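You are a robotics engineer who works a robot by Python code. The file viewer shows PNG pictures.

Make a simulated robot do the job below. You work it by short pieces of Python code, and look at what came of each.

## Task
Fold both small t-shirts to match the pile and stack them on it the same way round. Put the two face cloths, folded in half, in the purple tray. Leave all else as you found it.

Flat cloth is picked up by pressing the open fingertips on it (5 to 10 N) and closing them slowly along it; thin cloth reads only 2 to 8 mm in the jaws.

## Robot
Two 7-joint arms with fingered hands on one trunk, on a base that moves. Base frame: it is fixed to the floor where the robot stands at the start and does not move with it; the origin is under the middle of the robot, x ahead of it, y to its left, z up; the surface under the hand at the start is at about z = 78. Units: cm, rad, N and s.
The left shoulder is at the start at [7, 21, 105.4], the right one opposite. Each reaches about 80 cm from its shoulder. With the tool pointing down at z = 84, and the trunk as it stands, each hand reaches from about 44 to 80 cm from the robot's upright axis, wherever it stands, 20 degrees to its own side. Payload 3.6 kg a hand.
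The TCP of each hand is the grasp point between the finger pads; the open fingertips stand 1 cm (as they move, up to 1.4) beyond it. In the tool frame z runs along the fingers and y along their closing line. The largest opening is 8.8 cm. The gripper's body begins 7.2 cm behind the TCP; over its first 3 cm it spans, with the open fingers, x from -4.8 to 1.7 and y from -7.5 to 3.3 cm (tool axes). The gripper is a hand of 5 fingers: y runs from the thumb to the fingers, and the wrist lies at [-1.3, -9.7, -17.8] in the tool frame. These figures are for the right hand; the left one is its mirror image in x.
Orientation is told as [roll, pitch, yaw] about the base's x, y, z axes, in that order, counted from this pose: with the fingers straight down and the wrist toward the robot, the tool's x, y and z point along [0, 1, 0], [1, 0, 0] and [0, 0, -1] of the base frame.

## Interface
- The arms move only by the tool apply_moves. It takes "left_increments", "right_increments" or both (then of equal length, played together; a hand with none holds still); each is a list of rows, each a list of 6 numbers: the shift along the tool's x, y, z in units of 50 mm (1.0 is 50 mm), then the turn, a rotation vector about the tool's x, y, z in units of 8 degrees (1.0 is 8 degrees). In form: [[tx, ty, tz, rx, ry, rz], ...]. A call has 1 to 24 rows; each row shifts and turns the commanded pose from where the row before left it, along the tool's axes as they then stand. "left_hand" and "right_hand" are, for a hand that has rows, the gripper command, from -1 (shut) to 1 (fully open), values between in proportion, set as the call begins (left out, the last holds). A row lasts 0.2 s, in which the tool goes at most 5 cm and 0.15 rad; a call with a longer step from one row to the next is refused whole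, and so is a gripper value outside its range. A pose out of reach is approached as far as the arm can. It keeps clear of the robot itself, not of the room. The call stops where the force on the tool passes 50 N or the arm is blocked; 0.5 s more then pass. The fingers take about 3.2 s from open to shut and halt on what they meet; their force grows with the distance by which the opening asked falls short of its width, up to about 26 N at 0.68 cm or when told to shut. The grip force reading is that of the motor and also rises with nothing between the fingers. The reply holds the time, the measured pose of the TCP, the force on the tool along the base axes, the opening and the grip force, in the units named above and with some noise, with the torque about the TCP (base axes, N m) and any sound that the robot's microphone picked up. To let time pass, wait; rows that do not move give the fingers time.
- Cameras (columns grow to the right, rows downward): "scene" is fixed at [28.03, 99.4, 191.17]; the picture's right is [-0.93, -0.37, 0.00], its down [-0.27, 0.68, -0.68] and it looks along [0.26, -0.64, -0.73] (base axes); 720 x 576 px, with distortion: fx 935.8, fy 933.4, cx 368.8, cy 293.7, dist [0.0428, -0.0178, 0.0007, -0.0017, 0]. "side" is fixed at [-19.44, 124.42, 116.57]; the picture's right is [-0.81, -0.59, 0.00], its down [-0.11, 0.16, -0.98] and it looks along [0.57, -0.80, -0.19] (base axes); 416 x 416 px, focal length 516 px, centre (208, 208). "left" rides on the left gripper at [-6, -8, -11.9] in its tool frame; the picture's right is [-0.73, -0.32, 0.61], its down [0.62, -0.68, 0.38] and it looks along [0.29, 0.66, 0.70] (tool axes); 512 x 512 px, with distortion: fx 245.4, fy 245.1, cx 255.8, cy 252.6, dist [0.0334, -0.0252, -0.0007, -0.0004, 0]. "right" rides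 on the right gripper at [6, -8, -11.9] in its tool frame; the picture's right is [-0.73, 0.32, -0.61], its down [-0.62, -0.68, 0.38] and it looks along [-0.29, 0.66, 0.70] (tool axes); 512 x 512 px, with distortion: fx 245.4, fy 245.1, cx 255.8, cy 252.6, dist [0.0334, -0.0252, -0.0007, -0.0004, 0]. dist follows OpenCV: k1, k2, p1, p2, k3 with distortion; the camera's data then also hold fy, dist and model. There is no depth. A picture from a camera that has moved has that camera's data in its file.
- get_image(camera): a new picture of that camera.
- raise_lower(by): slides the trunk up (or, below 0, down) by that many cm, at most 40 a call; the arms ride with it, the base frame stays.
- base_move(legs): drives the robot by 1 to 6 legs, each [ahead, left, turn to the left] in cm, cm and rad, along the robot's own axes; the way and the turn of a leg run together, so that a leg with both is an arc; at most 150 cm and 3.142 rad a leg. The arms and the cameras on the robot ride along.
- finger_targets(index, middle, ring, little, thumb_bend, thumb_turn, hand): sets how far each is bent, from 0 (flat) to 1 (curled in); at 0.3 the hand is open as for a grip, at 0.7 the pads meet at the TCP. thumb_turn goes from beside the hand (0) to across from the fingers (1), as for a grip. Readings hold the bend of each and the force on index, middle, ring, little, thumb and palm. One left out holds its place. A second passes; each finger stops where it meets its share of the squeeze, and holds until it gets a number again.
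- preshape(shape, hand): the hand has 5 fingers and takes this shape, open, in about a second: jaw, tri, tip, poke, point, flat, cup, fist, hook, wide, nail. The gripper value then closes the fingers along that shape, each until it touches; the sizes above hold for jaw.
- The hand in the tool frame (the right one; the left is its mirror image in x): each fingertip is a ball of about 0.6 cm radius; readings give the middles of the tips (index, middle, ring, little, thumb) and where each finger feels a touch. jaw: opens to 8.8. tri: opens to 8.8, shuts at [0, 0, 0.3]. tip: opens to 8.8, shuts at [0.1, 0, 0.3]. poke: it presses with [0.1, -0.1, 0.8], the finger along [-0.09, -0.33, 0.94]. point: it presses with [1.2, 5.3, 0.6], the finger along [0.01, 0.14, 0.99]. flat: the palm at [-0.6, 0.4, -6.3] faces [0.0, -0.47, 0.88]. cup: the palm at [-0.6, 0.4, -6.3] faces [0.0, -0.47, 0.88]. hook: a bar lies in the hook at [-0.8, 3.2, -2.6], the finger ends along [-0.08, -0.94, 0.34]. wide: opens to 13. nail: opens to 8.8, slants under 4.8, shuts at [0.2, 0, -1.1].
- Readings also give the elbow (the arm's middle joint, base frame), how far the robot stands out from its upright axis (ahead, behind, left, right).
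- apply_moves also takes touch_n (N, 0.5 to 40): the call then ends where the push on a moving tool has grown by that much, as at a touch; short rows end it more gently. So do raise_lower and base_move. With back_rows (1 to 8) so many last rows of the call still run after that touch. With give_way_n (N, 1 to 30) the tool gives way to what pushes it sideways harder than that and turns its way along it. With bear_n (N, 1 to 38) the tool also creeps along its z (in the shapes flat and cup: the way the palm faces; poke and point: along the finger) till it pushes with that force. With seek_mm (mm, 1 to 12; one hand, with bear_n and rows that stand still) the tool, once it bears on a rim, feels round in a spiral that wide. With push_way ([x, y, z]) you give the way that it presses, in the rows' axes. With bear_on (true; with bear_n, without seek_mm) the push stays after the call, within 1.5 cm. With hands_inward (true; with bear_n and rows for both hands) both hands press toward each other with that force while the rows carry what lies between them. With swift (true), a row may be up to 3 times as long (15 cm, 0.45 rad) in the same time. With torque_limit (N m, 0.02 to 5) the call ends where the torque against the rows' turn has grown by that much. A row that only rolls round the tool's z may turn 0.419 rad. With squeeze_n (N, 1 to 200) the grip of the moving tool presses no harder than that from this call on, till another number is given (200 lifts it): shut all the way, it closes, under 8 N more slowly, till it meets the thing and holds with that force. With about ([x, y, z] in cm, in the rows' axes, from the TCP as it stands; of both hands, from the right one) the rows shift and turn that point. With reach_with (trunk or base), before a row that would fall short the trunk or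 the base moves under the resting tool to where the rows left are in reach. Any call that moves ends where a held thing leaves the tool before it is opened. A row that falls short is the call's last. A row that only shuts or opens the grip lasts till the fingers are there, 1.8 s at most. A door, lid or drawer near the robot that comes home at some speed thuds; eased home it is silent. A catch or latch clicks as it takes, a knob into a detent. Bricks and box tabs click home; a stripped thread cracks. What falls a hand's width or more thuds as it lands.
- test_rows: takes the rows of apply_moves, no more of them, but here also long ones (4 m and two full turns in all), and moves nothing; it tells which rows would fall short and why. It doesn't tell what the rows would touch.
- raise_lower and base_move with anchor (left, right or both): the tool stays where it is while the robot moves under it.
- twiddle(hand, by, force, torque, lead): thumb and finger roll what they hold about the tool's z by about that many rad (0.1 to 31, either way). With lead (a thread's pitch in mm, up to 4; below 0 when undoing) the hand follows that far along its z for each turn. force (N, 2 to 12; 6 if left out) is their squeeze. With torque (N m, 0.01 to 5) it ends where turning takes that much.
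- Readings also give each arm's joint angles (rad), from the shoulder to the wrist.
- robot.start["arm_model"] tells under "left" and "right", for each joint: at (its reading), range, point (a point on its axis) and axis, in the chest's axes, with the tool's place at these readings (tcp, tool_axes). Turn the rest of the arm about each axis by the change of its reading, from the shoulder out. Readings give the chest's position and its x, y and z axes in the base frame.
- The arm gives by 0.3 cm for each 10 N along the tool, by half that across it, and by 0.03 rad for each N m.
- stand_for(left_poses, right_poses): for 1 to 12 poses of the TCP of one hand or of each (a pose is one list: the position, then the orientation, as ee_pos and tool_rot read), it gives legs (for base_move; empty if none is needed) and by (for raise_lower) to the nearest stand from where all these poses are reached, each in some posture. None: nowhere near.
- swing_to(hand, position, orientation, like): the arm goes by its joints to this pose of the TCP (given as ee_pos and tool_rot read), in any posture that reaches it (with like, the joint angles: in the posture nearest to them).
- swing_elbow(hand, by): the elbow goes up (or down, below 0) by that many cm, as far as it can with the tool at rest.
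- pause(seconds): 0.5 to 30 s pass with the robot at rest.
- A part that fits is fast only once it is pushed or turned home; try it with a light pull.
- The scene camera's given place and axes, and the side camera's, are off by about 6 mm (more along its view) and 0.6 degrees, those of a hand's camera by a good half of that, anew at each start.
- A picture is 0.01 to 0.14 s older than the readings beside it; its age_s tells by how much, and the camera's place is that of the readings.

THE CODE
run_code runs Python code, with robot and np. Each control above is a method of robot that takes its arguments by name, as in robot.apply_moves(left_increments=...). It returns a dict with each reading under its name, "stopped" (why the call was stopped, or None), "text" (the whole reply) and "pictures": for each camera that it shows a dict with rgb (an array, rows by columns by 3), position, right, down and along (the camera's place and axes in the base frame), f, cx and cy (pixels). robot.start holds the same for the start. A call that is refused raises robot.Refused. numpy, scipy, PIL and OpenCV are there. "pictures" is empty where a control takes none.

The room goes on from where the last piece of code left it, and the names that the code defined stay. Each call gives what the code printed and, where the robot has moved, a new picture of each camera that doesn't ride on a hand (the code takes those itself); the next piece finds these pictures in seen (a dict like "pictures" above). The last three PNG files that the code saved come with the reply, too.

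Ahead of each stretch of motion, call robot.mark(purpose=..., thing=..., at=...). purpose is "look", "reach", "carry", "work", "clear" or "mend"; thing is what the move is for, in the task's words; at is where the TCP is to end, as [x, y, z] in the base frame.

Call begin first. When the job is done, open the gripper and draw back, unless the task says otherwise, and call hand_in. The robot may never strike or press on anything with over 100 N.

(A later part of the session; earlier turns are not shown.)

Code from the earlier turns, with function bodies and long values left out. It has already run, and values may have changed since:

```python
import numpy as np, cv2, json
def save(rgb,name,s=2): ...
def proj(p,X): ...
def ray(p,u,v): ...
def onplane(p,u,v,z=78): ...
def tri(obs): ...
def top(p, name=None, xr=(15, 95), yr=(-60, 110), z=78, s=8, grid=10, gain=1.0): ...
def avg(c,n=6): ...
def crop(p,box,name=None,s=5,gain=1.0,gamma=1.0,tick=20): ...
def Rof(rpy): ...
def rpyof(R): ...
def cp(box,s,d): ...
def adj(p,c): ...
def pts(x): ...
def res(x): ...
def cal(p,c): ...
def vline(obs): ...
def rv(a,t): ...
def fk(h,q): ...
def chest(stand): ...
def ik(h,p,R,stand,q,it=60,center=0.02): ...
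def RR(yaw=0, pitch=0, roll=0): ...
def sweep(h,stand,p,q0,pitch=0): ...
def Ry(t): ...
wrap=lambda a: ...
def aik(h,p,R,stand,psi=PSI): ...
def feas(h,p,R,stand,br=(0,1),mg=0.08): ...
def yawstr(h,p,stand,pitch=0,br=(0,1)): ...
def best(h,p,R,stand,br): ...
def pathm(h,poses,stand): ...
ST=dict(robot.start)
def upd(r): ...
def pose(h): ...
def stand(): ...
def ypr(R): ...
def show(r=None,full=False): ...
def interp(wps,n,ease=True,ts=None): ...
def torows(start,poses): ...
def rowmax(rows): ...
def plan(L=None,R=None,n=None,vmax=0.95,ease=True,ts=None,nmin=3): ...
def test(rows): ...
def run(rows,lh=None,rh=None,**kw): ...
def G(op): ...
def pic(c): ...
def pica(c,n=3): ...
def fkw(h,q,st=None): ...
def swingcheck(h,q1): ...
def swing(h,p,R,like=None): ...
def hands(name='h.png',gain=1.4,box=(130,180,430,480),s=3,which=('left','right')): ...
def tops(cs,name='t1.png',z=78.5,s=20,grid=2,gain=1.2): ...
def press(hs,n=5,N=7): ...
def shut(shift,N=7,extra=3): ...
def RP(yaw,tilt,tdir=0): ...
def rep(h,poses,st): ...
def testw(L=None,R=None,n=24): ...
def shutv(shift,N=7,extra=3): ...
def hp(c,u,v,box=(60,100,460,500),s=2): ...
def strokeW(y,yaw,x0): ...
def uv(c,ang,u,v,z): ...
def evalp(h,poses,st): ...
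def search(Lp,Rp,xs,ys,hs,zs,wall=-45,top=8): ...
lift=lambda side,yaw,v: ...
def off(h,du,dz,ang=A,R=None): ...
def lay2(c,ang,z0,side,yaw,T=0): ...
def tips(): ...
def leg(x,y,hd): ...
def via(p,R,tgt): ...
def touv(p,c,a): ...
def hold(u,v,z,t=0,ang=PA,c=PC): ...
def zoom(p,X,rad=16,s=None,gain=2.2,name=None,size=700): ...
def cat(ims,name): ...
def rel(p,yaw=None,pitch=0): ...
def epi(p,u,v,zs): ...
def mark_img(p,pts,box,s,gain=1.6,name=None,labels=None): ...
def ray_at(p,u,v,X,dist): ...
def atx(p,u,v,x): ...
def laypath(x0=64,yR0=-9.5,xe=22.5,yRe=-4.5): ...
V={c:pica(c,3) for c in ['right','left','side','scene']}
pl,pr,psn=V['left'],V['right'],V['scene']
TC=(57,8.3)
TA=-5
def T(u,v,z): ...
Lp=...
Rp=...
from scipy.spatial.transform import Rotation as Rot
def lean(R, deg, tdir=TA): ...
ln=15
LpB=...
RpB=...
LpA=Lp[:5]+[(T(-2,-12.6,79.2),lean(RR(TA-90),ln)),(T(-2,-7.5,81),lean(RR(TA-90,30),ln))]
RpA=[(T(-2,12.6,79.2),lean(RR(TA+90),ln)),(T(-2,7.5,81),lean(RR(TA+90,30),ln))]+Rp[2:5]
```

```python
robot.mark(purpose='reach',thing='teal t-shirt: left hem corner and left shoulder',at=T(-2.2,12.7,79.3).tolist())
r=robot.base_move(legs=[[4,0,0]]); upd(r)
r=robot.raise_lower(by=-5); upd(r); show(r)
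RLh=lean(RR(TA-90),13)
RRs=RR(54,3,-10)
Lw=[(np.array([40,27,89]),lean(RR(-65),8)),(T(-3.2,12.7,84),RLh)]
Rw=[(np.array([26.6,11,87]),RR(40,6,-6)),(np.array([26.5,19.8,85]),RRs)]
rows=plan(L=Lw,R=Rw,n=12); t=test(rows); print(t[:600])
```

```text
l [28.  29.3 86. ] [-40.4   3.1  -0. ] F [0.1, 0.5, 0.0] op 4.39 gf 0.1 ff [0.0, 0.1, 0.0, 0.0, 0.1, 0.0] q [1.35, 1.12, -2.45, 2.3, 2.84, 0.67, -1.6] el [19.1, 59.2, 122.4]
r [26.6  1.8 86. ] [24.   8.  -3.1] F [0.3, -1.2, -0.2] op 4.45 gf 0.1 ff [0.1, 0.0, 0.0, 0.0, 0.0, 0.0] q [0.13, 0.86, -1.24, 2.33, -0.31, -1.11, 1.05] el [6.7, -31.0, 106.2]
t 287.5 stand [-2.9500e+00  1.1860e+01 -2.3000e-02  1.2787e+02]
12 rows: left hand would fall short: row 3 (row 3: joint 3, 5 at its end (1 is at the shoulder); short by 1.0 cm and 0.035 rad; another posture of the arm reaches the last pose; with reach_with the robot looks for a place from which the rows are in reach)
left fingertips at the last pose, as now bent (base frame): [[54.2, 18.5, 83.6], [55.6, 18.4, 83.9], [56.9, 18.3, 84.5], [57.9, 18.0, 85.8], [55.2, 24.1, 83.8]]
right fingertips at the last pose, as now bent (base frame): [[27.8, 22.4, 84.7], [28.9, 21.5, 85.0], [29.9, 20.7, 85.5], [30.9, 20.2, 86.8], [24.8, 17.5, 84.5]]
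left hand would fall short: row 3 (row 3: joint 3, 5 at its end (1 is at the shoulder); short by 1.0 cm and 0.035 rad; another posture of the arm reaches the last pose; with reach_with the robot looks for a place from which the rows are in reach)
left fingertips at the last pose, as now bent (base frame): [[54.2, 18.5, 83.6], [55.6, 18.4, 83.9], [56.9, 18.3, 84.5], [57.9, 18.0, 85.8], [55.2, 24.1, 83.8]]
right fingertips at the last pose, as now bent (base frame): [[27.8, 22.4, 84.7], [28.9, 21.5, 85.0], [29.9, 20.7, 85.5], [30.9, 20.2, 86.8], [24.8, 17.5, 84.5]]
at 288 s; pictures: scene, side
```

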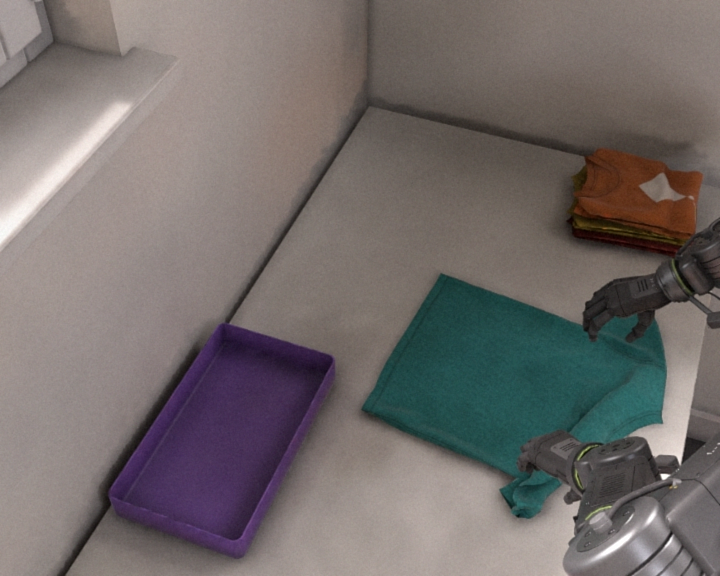

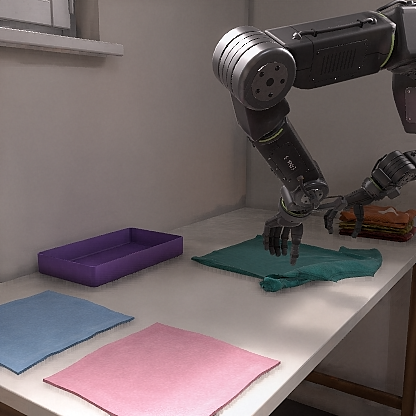

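```python
cands={}
for nm,w in {'a':[(np.array([33,29,87]),RR(-70,15))],'b':[(np.array([36,28,87]),RR(-75,10))],'c':[(np.array([32,30,86]),RR(-62,18)),(np.array([43,26,87]),RR(-85,10))],'d':[(np.array([38,28,86]),RR(-80,0))],'e':[]}.items():
    Lw=w+[(T(-3.2,12.7,84),RLh)]
    rows=plan(L=Lw,R=Rw,n=13); t=test(rows); print(nm,t[:160].split('\n')[0]); cands[nm]=rows
```

```text
13 rows: every row is in reach
left fingertips at the last pose, as now bent (base frame): [[54.2, 18.5, 83.5], [55.6, 18.4, 83.8], [56.9, 18.3, 84.5], [57.9, 18.0, 85.7], [55.2, 24.1, 83.7]]
right fingertips at the last pose, as now bent (base frame): [[27.8, 22.4, 84.7], [28.9, 21.6, 85.0], [30.0, 20.8, 85.5], [30.9, 20.2, 86.8], [24.9, 17.5, 84.5]]
a every row is in reach
13 rows: every row is in reach
left fingertips at the last pose, as now bent (base frame): [[54.2, 18.5, 83.5], [55.6, 18.4, 83.9], [56.9, 18.3, 84.5], [57.9, 18.0, 85.7], [55.2, 24.1, 83.8]]
right fingertips at the last pose, as now bent (base frame): [[27.8, 22.4, 84.7], [28.9, 21.6, 85.0], [30.0, 20.8, 85.5], [30.9, 20.2, 86.8], [24.9, 17.5, 84.5]]
b every row is in reach
13 rows: every row is in reach
left fingertips at the last pose, as now bent (base frame): [[54.2, 18.5, 83.6], [55.6, 18.4, 83.9], [56.9, 18.3, 84.5], [57.9, 18.0, 85.8], [55.2, 24.1, 83.8]]
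right fingertips at the last pose, as now bent (base frame): [[27.8, 22.4, 84.7], [28.9, 21.6, 85.0], [30.0, 20.8, 85.5], [30.9, 20.2, 86.8], [24.9, 17.5, 84.5]]
c every row is in reach
13 rows: left hand would fall short: row 4, 5 (row 4: joint 3, 5 at its end (1 is at the shoulder); short by 0.9 cm and 0.07 rad; another posture of the arm reaches the last pose; with reach_with the robot looks for a place from which the rows are in reach)
left fingertips at the last pose, as now bent (base frame): [[54.2, 18.5, 83.5], [55.6, 18.4, 83.8], [56.9, 18.3, 84.5], [57.9, 18.0, 85.7], [55.2, 24.1, 83.7]]
right fingertips at the last pose, as now bent (base frame): [[27.8, 22.4, 84.7], [28.9, 21.6, 85.0], [30.0, 20.8, 85.5], [30.9, 20.2, 86.8], [24.9, 17.5, 84.5]]
d left hand would fall short: row 4, 5 (row 4: joint 3, 5 at its end (1 is at the shoulder); short by 0.9 cm and 0.07 rad; another posture of the arm reaches the 
13 rows: every row is in reach
left fingertips at the last pose, as now bent (base frame): [[54.2, 18.5, 83.6], [55.6, 18.4, 83.9], [56.9, 18.3, 84.5], [57.9, 18.0, 85.8], [55.2, 24.1, 83.8]]
right fingertips at the last pose, as now bent (base frame): [[27.8, 22.4, 84.7], [28.9, 21.6, 85.0], [30.0, 20.8, 85.5], [30.9, 20.2, 86.8], [24.9, 17.5, 84.5]]
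e every row is in reach
at 288 s; pictures: scene, side
```

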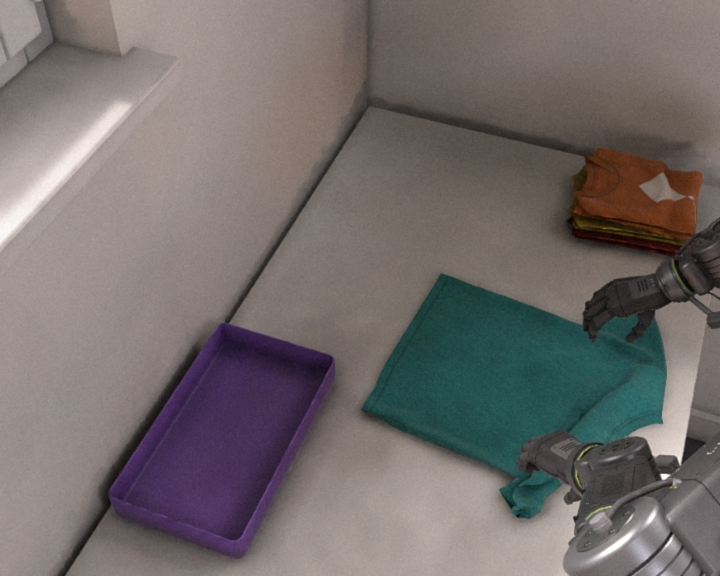

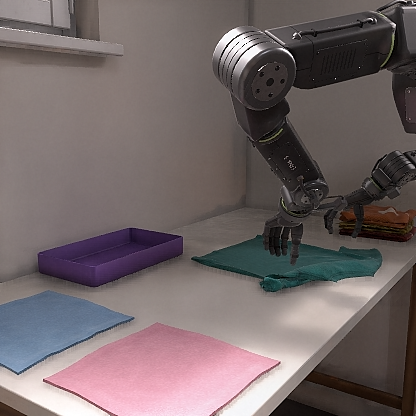

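```python
r=run(cands['b'],lh=G(3.7)); show(r)
hands(box=(130,150,430,450))
V={c:pica(c,3) for c in ['right','left','scene']}
tops([('left',(48,62),(14,30)),('right',(16,36),(10,34))],z=79,s=36,grid=2,gain=1.4)
print(tips())
```

```text
l [54.9 21.2 84. ] [-95.2   0.1  12.9] F [0.0, 1.4, -0.9] op 3.74 gf 0.0 ff [0.1, 0.0, 0.0, 0.0, 0.0, 0.0] q [1.23, 0.47, -1.89, 1.02, 2.34, -0.63, -1.68] el [31.3, 43.3, 117.3]
r [26.5 19.8 84.9] [ 54.1   2.8 -10. ] F [0.0, -0.8, -0.8] op 4.45 gf 0.1 ff [0.0, 0.0, 0.0, 0.0, 0.0, 0.0] q [0.4, 0.32, -1.46, 2.01, -0.07, -1.21, 0.56] el [15.3, -16.7, 100.4]
t 290.7 stand [-2.7900e+00  1.1880e+01 -2.3000e-02  1.2787e+02]
left [[54.3, 18.9, 83.7], [55.7, 18.8, 83.8], [57.0, 18.5, 84.5], [57.9, 18.3, 85.7], [55.2, 23.7, 83.7]]
right [[27.8, 22.4, 84.7], [28.9, 21.6, 84.9], [30.0, 20.8, 85.4], [30.9, 20.3, 86.7], [24.9, 17.4, 84.5]]
None
at 291 s; pictures: scene, side, h.png, t1.png
```

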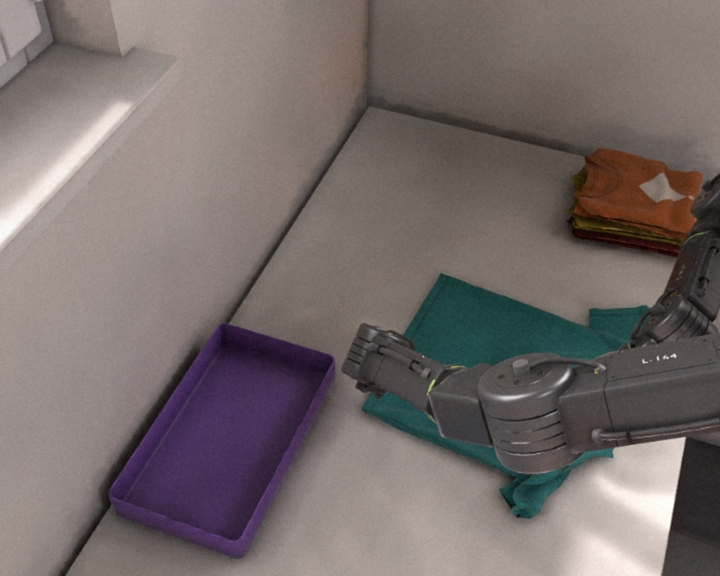

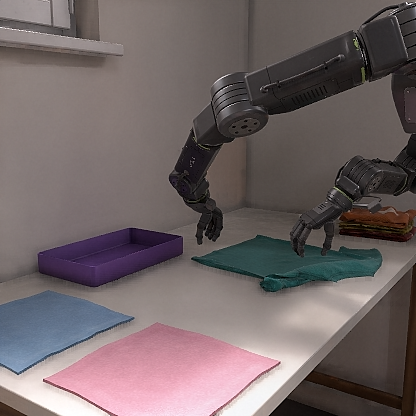

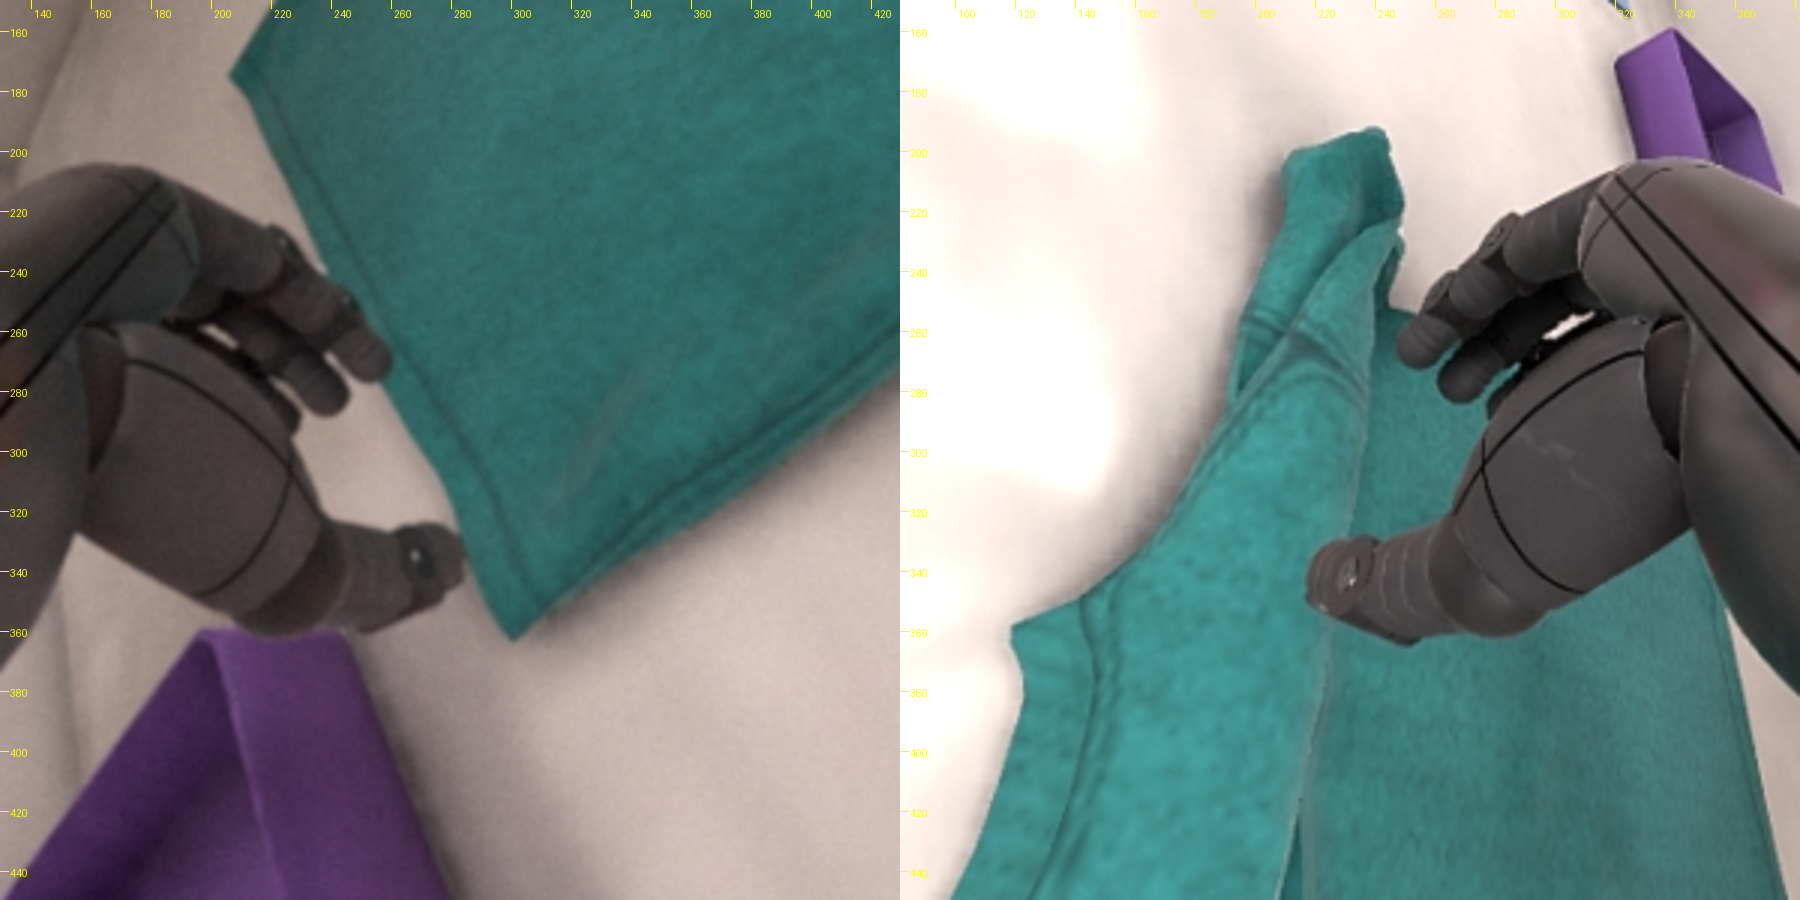

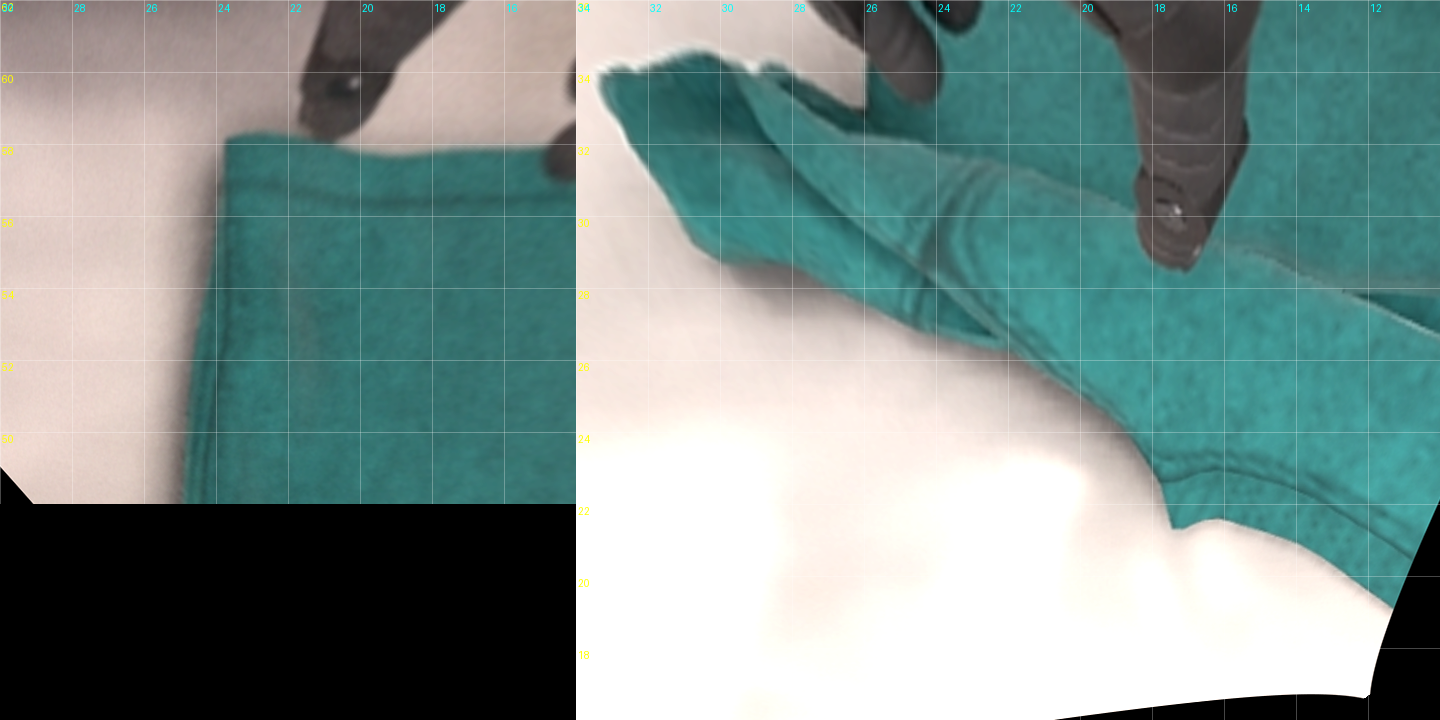

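```python
rows=plan(L=[(np.array([55.5,20.9,79.5]),RLh)],R=[(np.array([26.2,19.6,81.2]),RRs)],n=5)
r=run(rows); show(r)
r=press(['left'],n=5,N=7); 
d=T(0,-1.2,0)-T(0,0,0)
r=shutv({'left':(d[0],d[1])},7)
show(ST['r'] if 'r' in ST else r)
hands(box=(130,150,430,450))
```

```text
l [55.5 20.9 79.4] [-94.8  -0.1  13.2] F [0.5, 1.3, -0.2] op 3.74 gf 0.0 ff [0.1, 0.1, 0.0, 0.1, 0.0, 0.2] q [1.09, 0.34, -1.79, 0.75, 2.36, -0.69, -1.83] el [30.7, 39.7, 113.5]
r [26.2 19.6 81.2] [ 54.1   2.8 -10. ] F [0.9, -0.4, 0.1] op 4.45 gf 0.0 ff [0.0, 0.1, 0.0, 0.1, 0.0, 0.1] q [0.36, 0.33, -1.47, 1.91, -0.13, -1.1, 0.58] el [14.0, -16.8, 99.9]
t 292.1 stand [-2.8000e+00  1.1870e+01 -2.3000e-02  1.2788e+02]
l [55.7 19.6 79.2] [-94.7  -0.   13.3] F [3.1, 0.9, 8.6] op 0.0 gf 26.1 ff [0.0, 0.1, 0.1, 0.0, 0.0, 0.0] q [1.08, 0.3, -1.78, 0.71, 2.35, -0.69, -1.82] el [30.8, 38.6, 113.1]
r [26.2 19.6 81.2] [ 54.    2.8 -10. ] F [1.0, -0.3, 0.1] op 4.45 gf 0.1 ff [0.0, 0.0, 0.0, 0.1, 0.0, 0.0] q [0.36, 0.33, -1.47, 1.91, -0.12, -1.1, 0.58] el [14.0, -16.8, 100.0]
t 296.3 stand [-2.8800e+00  1.1850e+01 -2.3000e-02  1.2788e+02]
at 297 s; pictures: scene, side, h.png
```

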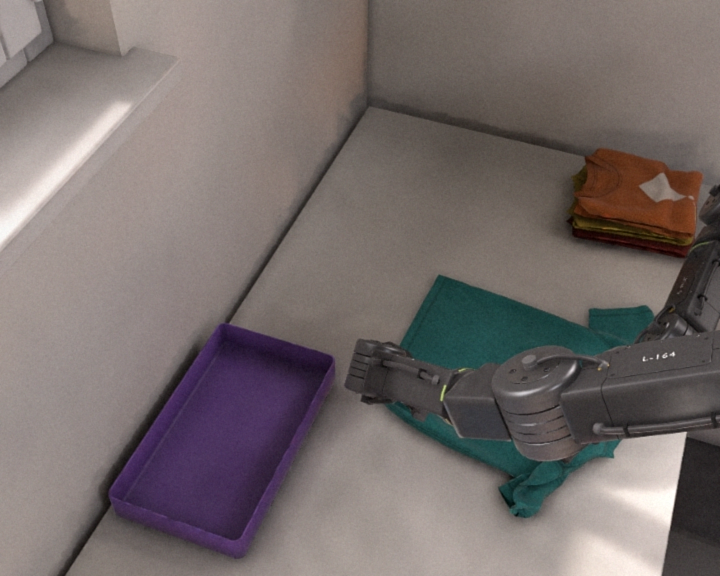

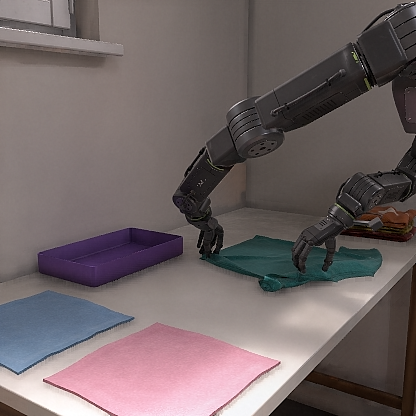

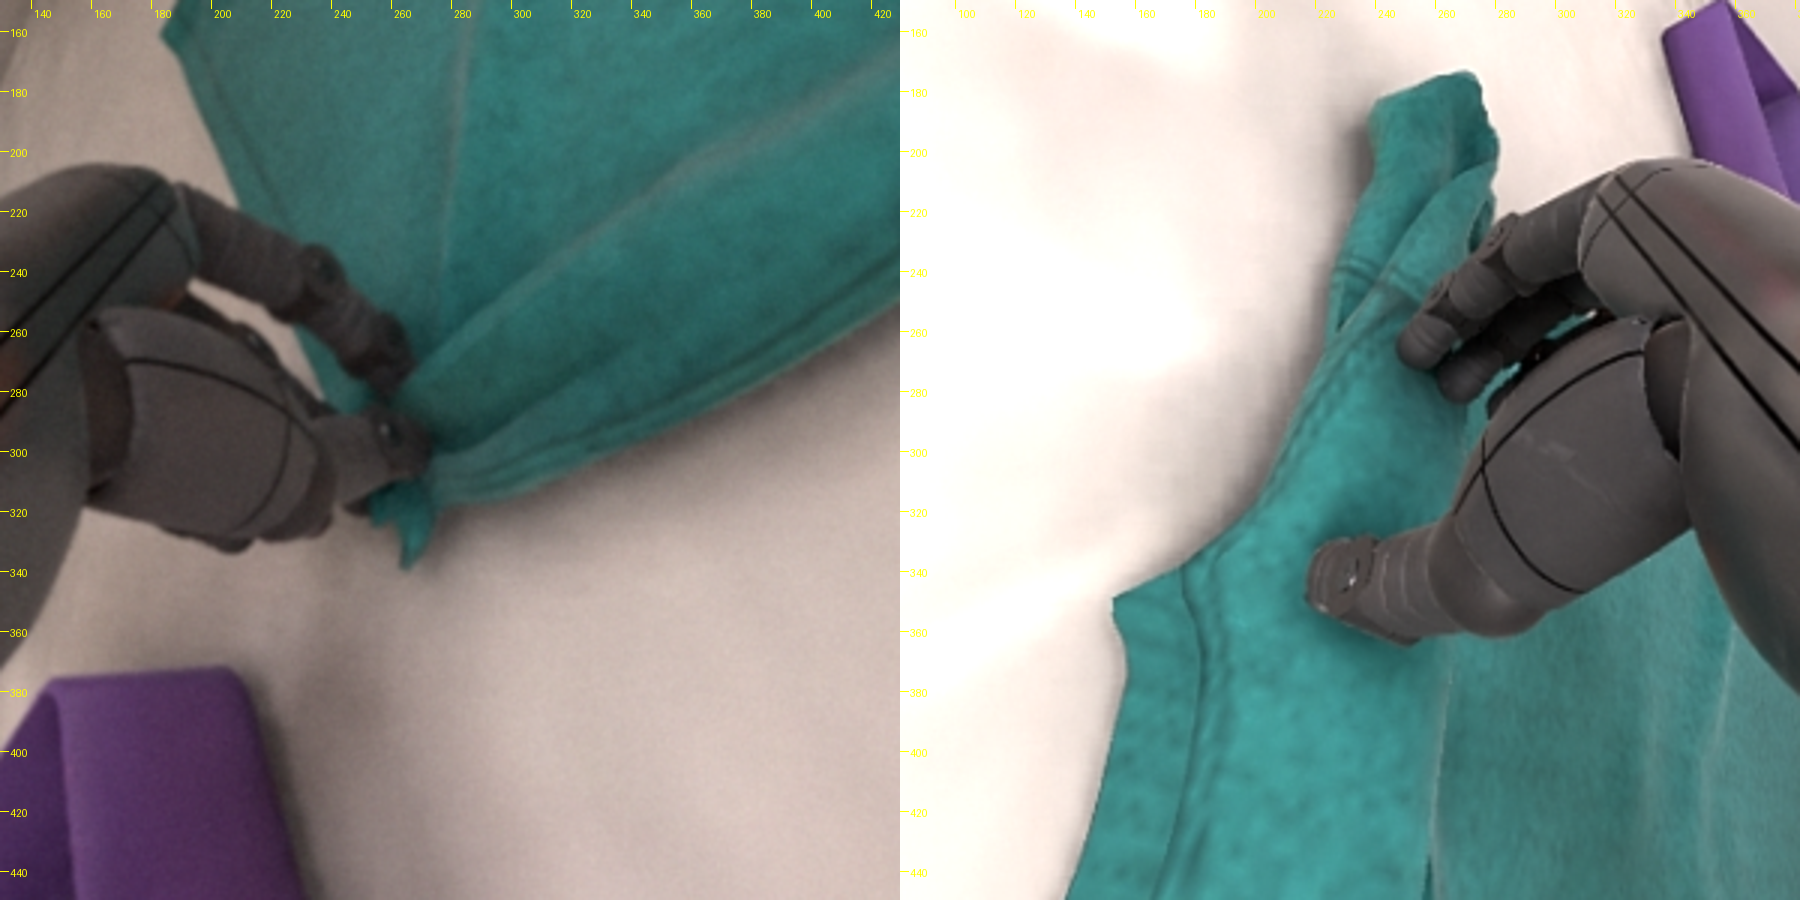

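```python
robot.mark(purpose='work',thing='teal t-shirt: smooth the pleated shoulder',at=[18.8,20.3,79.4])
rows=plan(R=[(np.array([26.1,19.6,79.8]),RRs)],n=3)
r=run(rows)
r=press(['right'],n=4,N=3); show(r)
p,Rr=pose('right')
rows=plan(R=[(np.array([18.9,20.3,p[2]-0.15]),RR(67,3,-10))],n=10); t=test(rows); assert 'short' not in t
r=run(rows,bear_n=3); show(r)
hands(box=(60,100,460,500),s=2)
tops([('right',(10,38),(4,38))],z=79,s=30,grid=2,gain=1.4)
```

```text
l [55.7 19.6 79.3] [-94.7   0.1  13.3] F [2.9, 1.4, 7.5] op 0.0 gf 25.9 ff [0.1, 0.0, 0.1, 0.0, 0.0, 0.0] q [1.08, 0.3, -1.78, 0.71, 2.35, -0.69, -1.82] el [30.8, 38.6, 113.1]
r [26.1 19.6 79.6] [ 54.1   3.2 -10.2] F [-0.4, -0.2, 1.3] op 4.39 gf 0.1 ff [0.0, 0.1, 0.0, 0.0, 0.1, 0.0] q [0.34, 0.32, -1.48, 1.86, -0.16, -1.04, 0.6] el [13.5, -16.7, 99.7]
t 299.0 stand [-2.9000e+00  1.1840e+01 -2.3000e-02  1.2788e+02]
10 rows: every row is in reach
right fingertips at the last pose, as now bent (base frame): [[19.6, 23.1, 79.2], [20.9, 22.5, 79.4], [22.1, 22.0, 79.9], [23.2, 21.7, 81.3], [17.9, 17.7, 78.9]]
l [55.7 19.6 79.3] [-94.7  -0.   13.3] F [2.9, 2.0, 7.7] op 0.0 gf 26.1 ff [0.0, 0.0, 0.0, 0.0, 0.1, 0.0] q [1.08, 0.3, -1.78, 0.71, 2.35, -0.69, -1.82] el [30.8, 38.5, 113.1]
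r [19.1 20.3 79.2] [67.   2.9 -9.8] F [5.2, -1.0, 10.3] op 4.32 gf 0.1 ff [0.1, 0.0, 0.1, 0.1, 0.0, 0.0] q [0.31, 0.36, -1.59, 1.93, -0.16, -0.99, 0.48] el [12.1, -17.8, 99.6]
t 301.8 stand [-2.8900e+00  1.1830e+01 -2.3000e-02  1.2789e+02]
at 302 s; pictures: scene, side, h.png, t1.png
```

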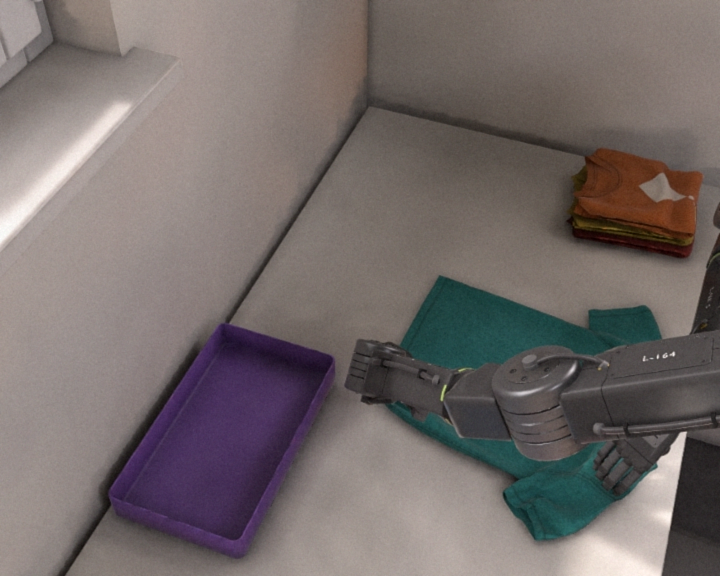

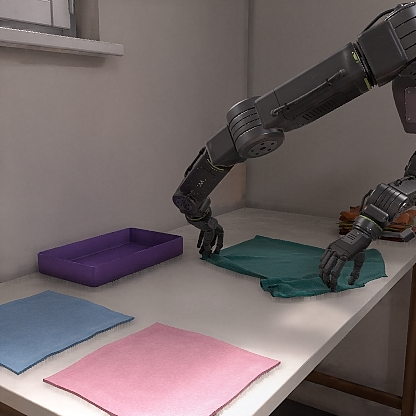

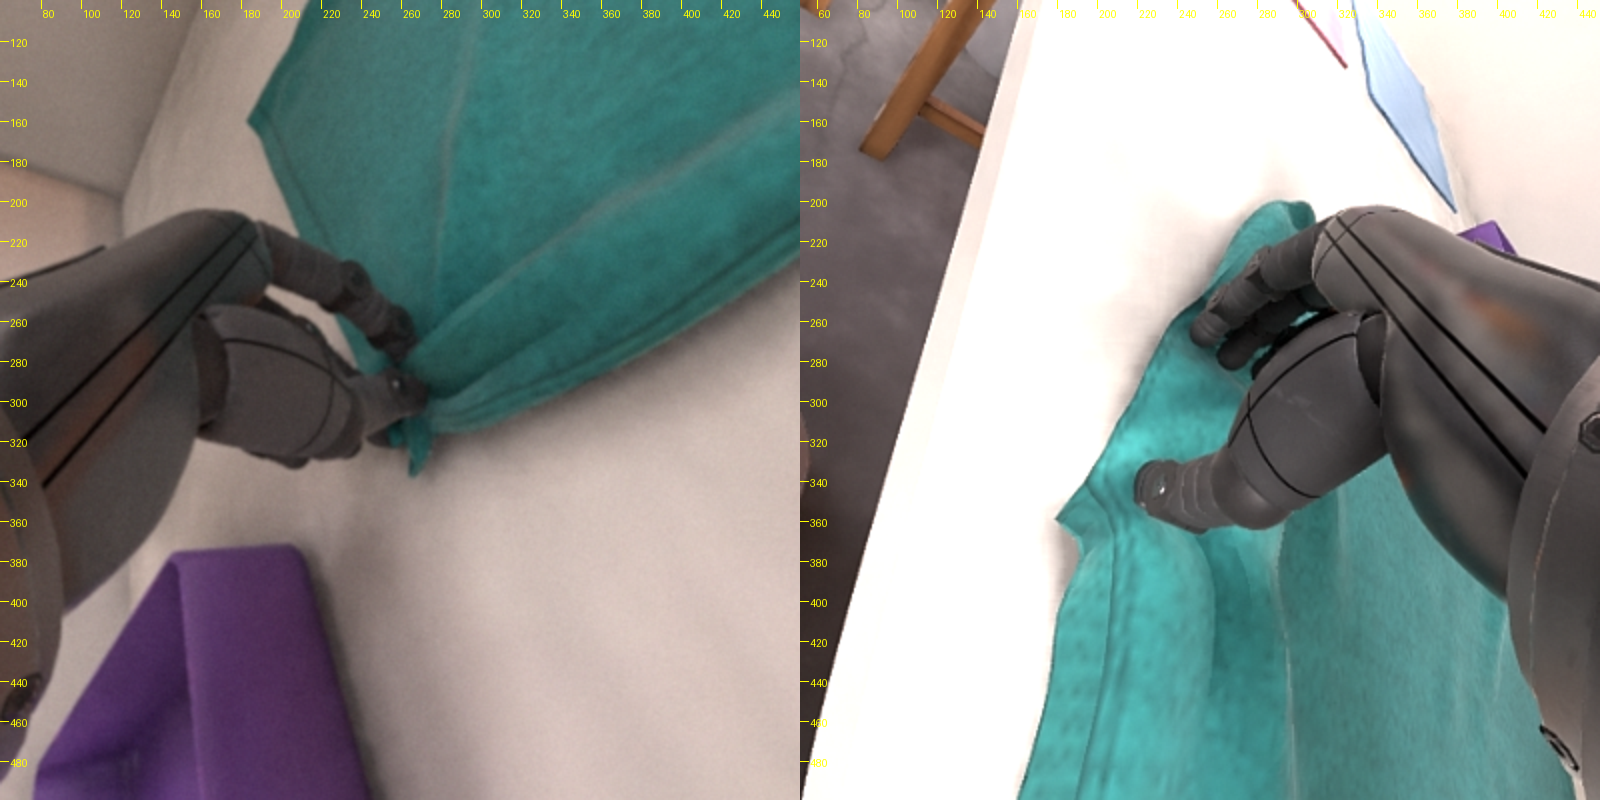

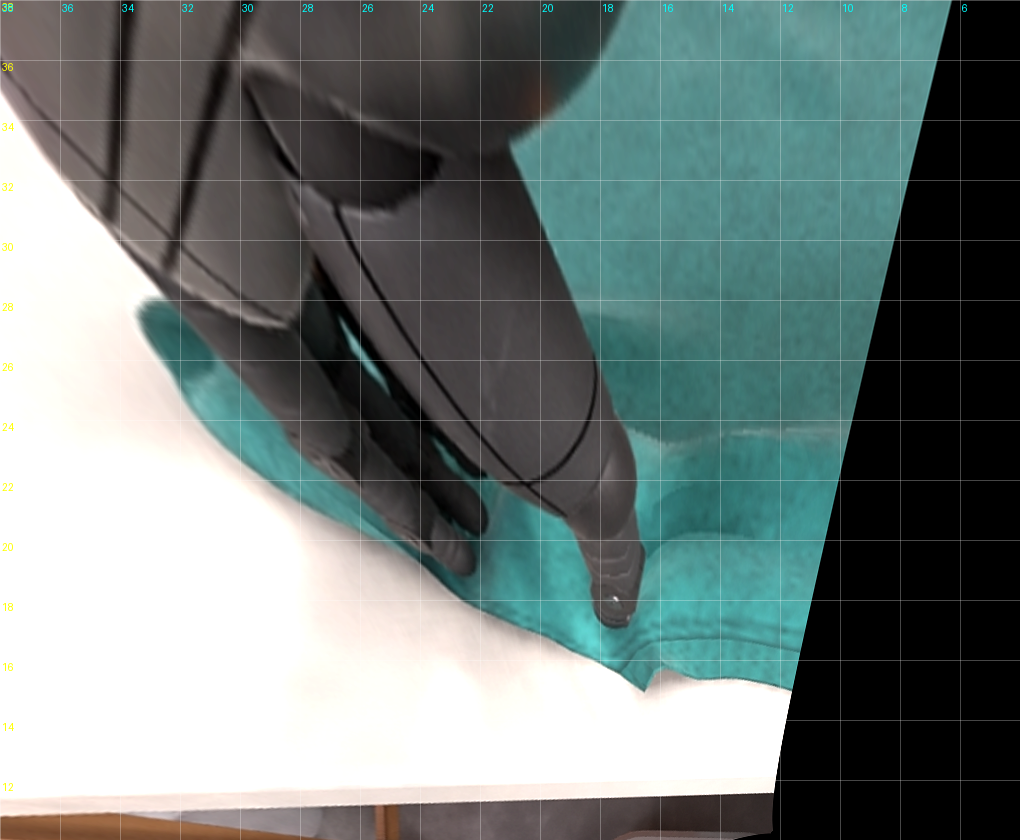

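```python
robot.mark(purpose='reach',thing='teal t-shirt: left sleeve',at=[26.5,30,79.4])
p,Rr=pose('right')
rows=plan(R=[(p+np.array([0.2,0.2,2.5]),Rr),(np.array([25,27.5,86.5]),RR(TA+90))],n=7); t=test(rows); assert 'short' not in t
r=run(rows); show(r)
hands(box=(60,100,460,500),s=3,which=('right',))
tops([('right',(10,40),(6,42)),('scene',(10,40),(6,42))],z=79,s=26,grid=2,gain=1.4)
```

```text
7 rows: every row is in reach
right fingertips at the last pose, as now bent (base frame): [[24.7, 30.3, 85.8], [26.1, 30.1, 85.8], [27.4, 30.0, 86.2], [28.8, 30.1, 87.3], [24.6, 24.5, 86.0]]
l [55.7 19.6 79.3] [-94.7   0.1  13.2] F [2.3, 1.3, 7.5] op 0.0 gf 25.7 ff [0.1, 0.1, 0.1, 0.0, 0.0, 0.0] q [1.08, 0.31, -1.78, 0.72, 2.35, -0.69, -1.82] el [30.8, 38.6, 113.2]
r [24.9 27.4 86.2] [84.8  0.1  0. ] F [-0.1, 0.8, -1.0] op 4.32 gf 0.1 ff [0.0, 0.0, 0.1, 0.1, 0.1, 0.0] q [0.68, 0.15, -1.52, 1.79, 0.63, -1.0, 0.09] el [22.7, -11.6, 104.0]
t 303.9 stand [-2.8500e+00  1.1880e+01 -2.3000e-02  1.2788e+02]
at 304 s; pictures: scene, side, h.png, t1.png
```

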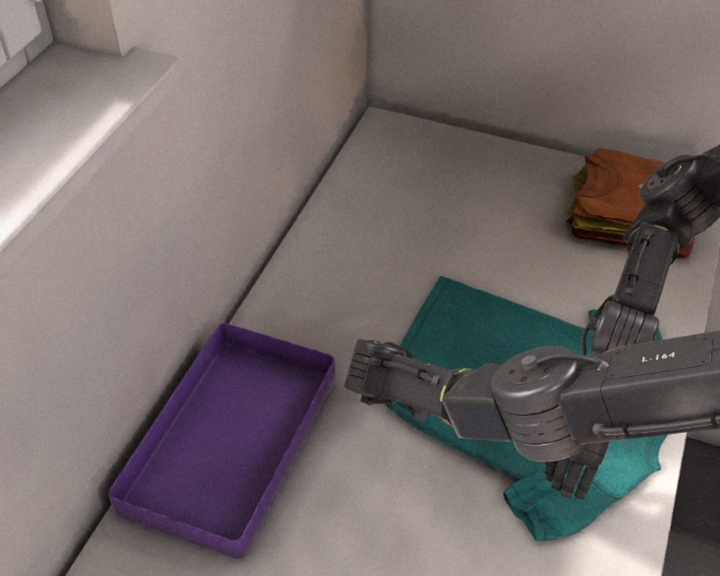

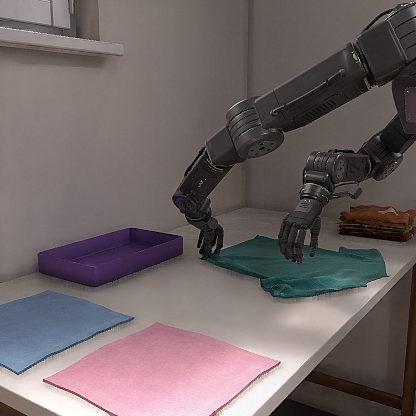

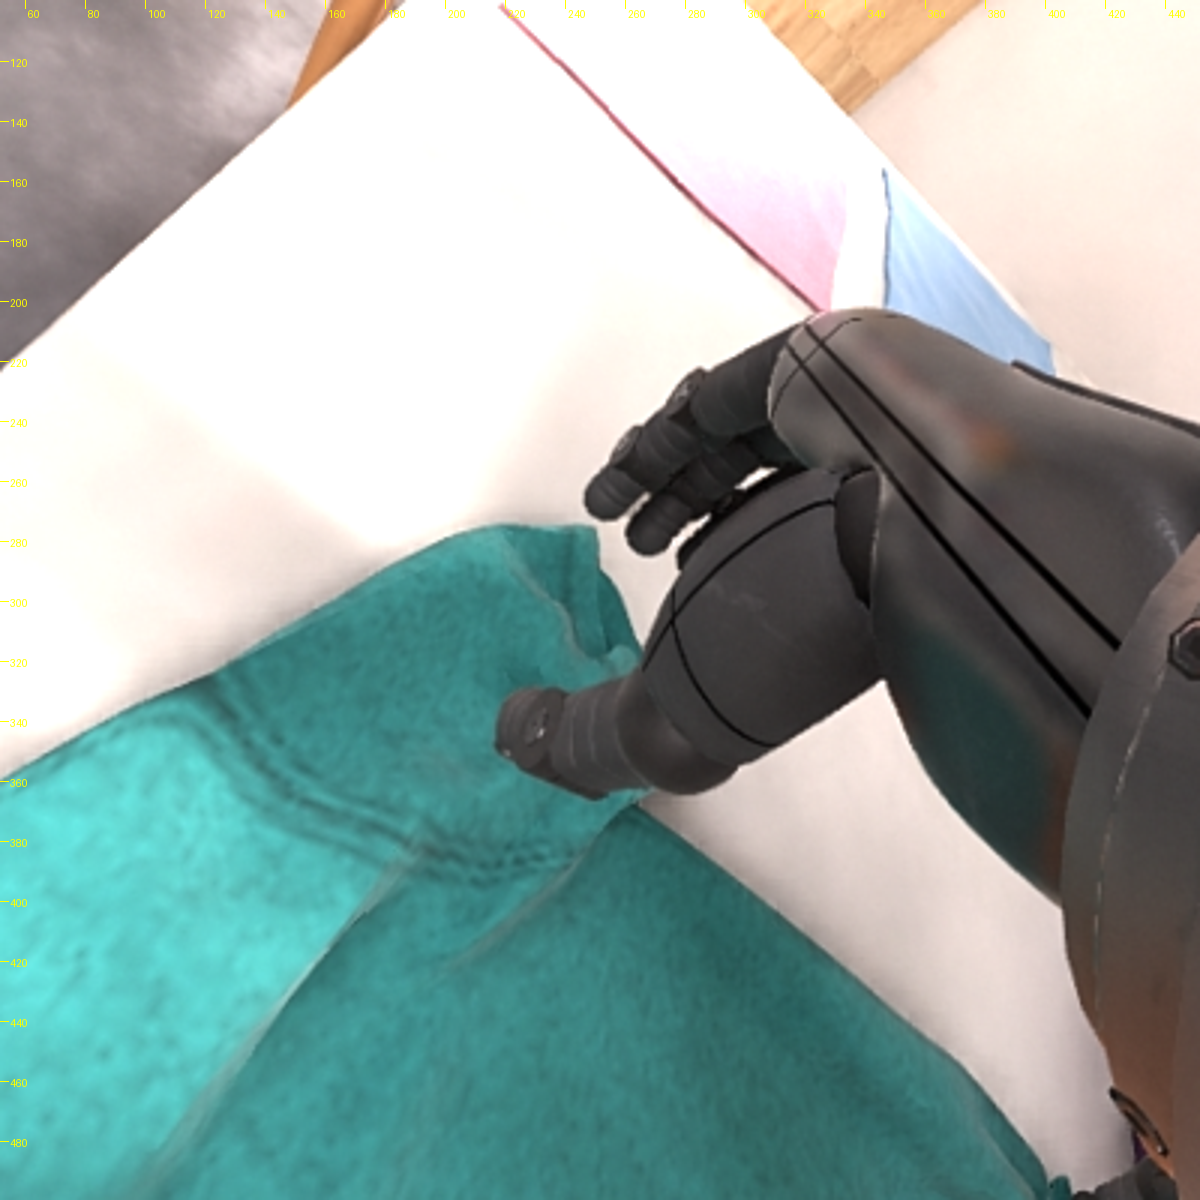

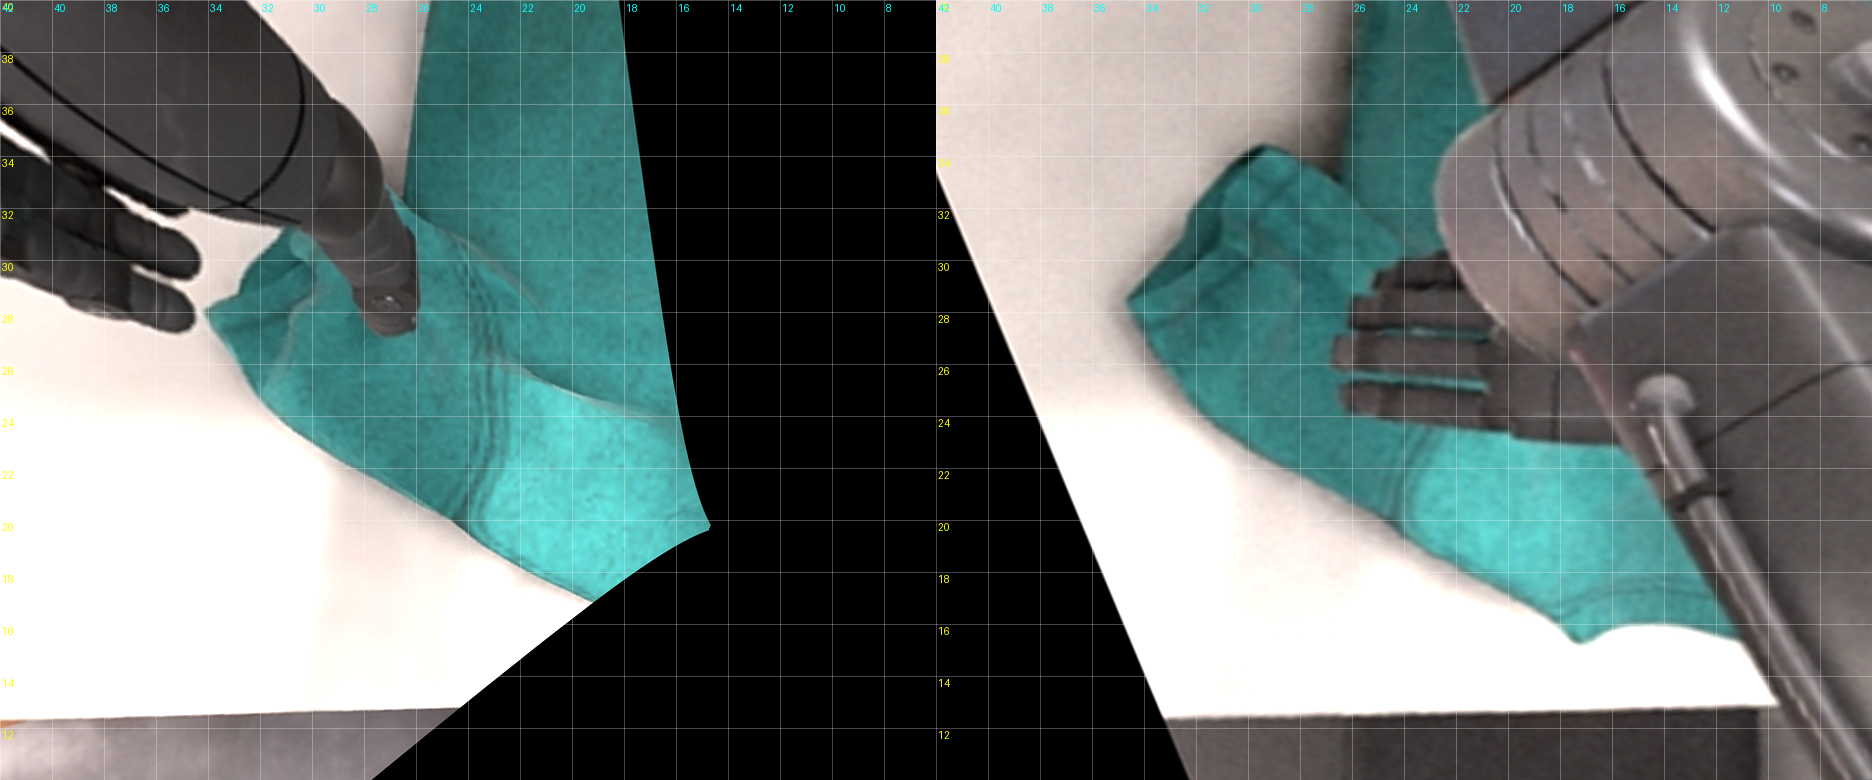

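```python
Rs=RR(TA+90)
rows=plan(R=[(np.array([27.2,29.3,82]),Rs),(np.array([27.4,29.5,79.45]),Rs)],n=5); t=test(rows); assert 'short' not in t
r=run(rows); 
r=press(['right'],n=5,N=7); tips()
d=T(0,-1.4,0)-T(0,0,0)
r=shutv({'right':(d[0],d[1])},7); show(r)
hands(box=(130,150,430,450))
print(touv(pose('left')[0],TC,TA),touv(pose('right')[0],TC,TA))
```

```text
5 rows: every row is in reach
right fingertips at the last pose, as now bent (base frame): [[27.2, 32.4, 79.0], [28.6, 32.3, 79.0], [30.0, 32.1, 79.4], [31.3, 32.2, 80.5], [27.1, 26.7, 79.2]]
left [[54.6, 18.8, 78.7], [56.6, 19.9, 79.3], [57.9, 19.5, 79.7], [59.0, 19.4, 81.1], [55.2, 19.8, 79.1]]
right [[27.1, 32.4, 78.8], [28.6, 32.3, 78.8], [29.9, 32.1, 79.1], [31.2, 32.2, 80.2], [27.2, 26.6, 78.8]]
l [55.7 19.6 79.3] [-94.7   0.1  13.2] F [2.1, 1.8, 7.9] op 0.0 gf 26.0 ff [0.0, 0.0, 0.0, 0.0, 0.0, 0.1] q [1.08, 0.3, -1.78, 0.71, 2.35, -0.69, -1.82] el [30.8, 38.5, 113.2]
r [27.4 28.2 79.1] [85.2  0.2 -0.1] F [1.2, 0.4, 5.2] op 0.0 gf 26.0 ff [0.0, 0.0, 0.1, 0.0, 0.1, 0.0] q [0.65, 0.09, -1.57, 1.48, 0.7, -0.78, -0.07] el [22.1, -9.7, 103.4]
t 310.0 stand [-2.8800e+00  1.1860e+01 -2.3000e-02  1.2792e+02]
[-2.32 11.15] [-31.23  17.2 ]
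at 310 s; pictures: scene, side, h.png
```

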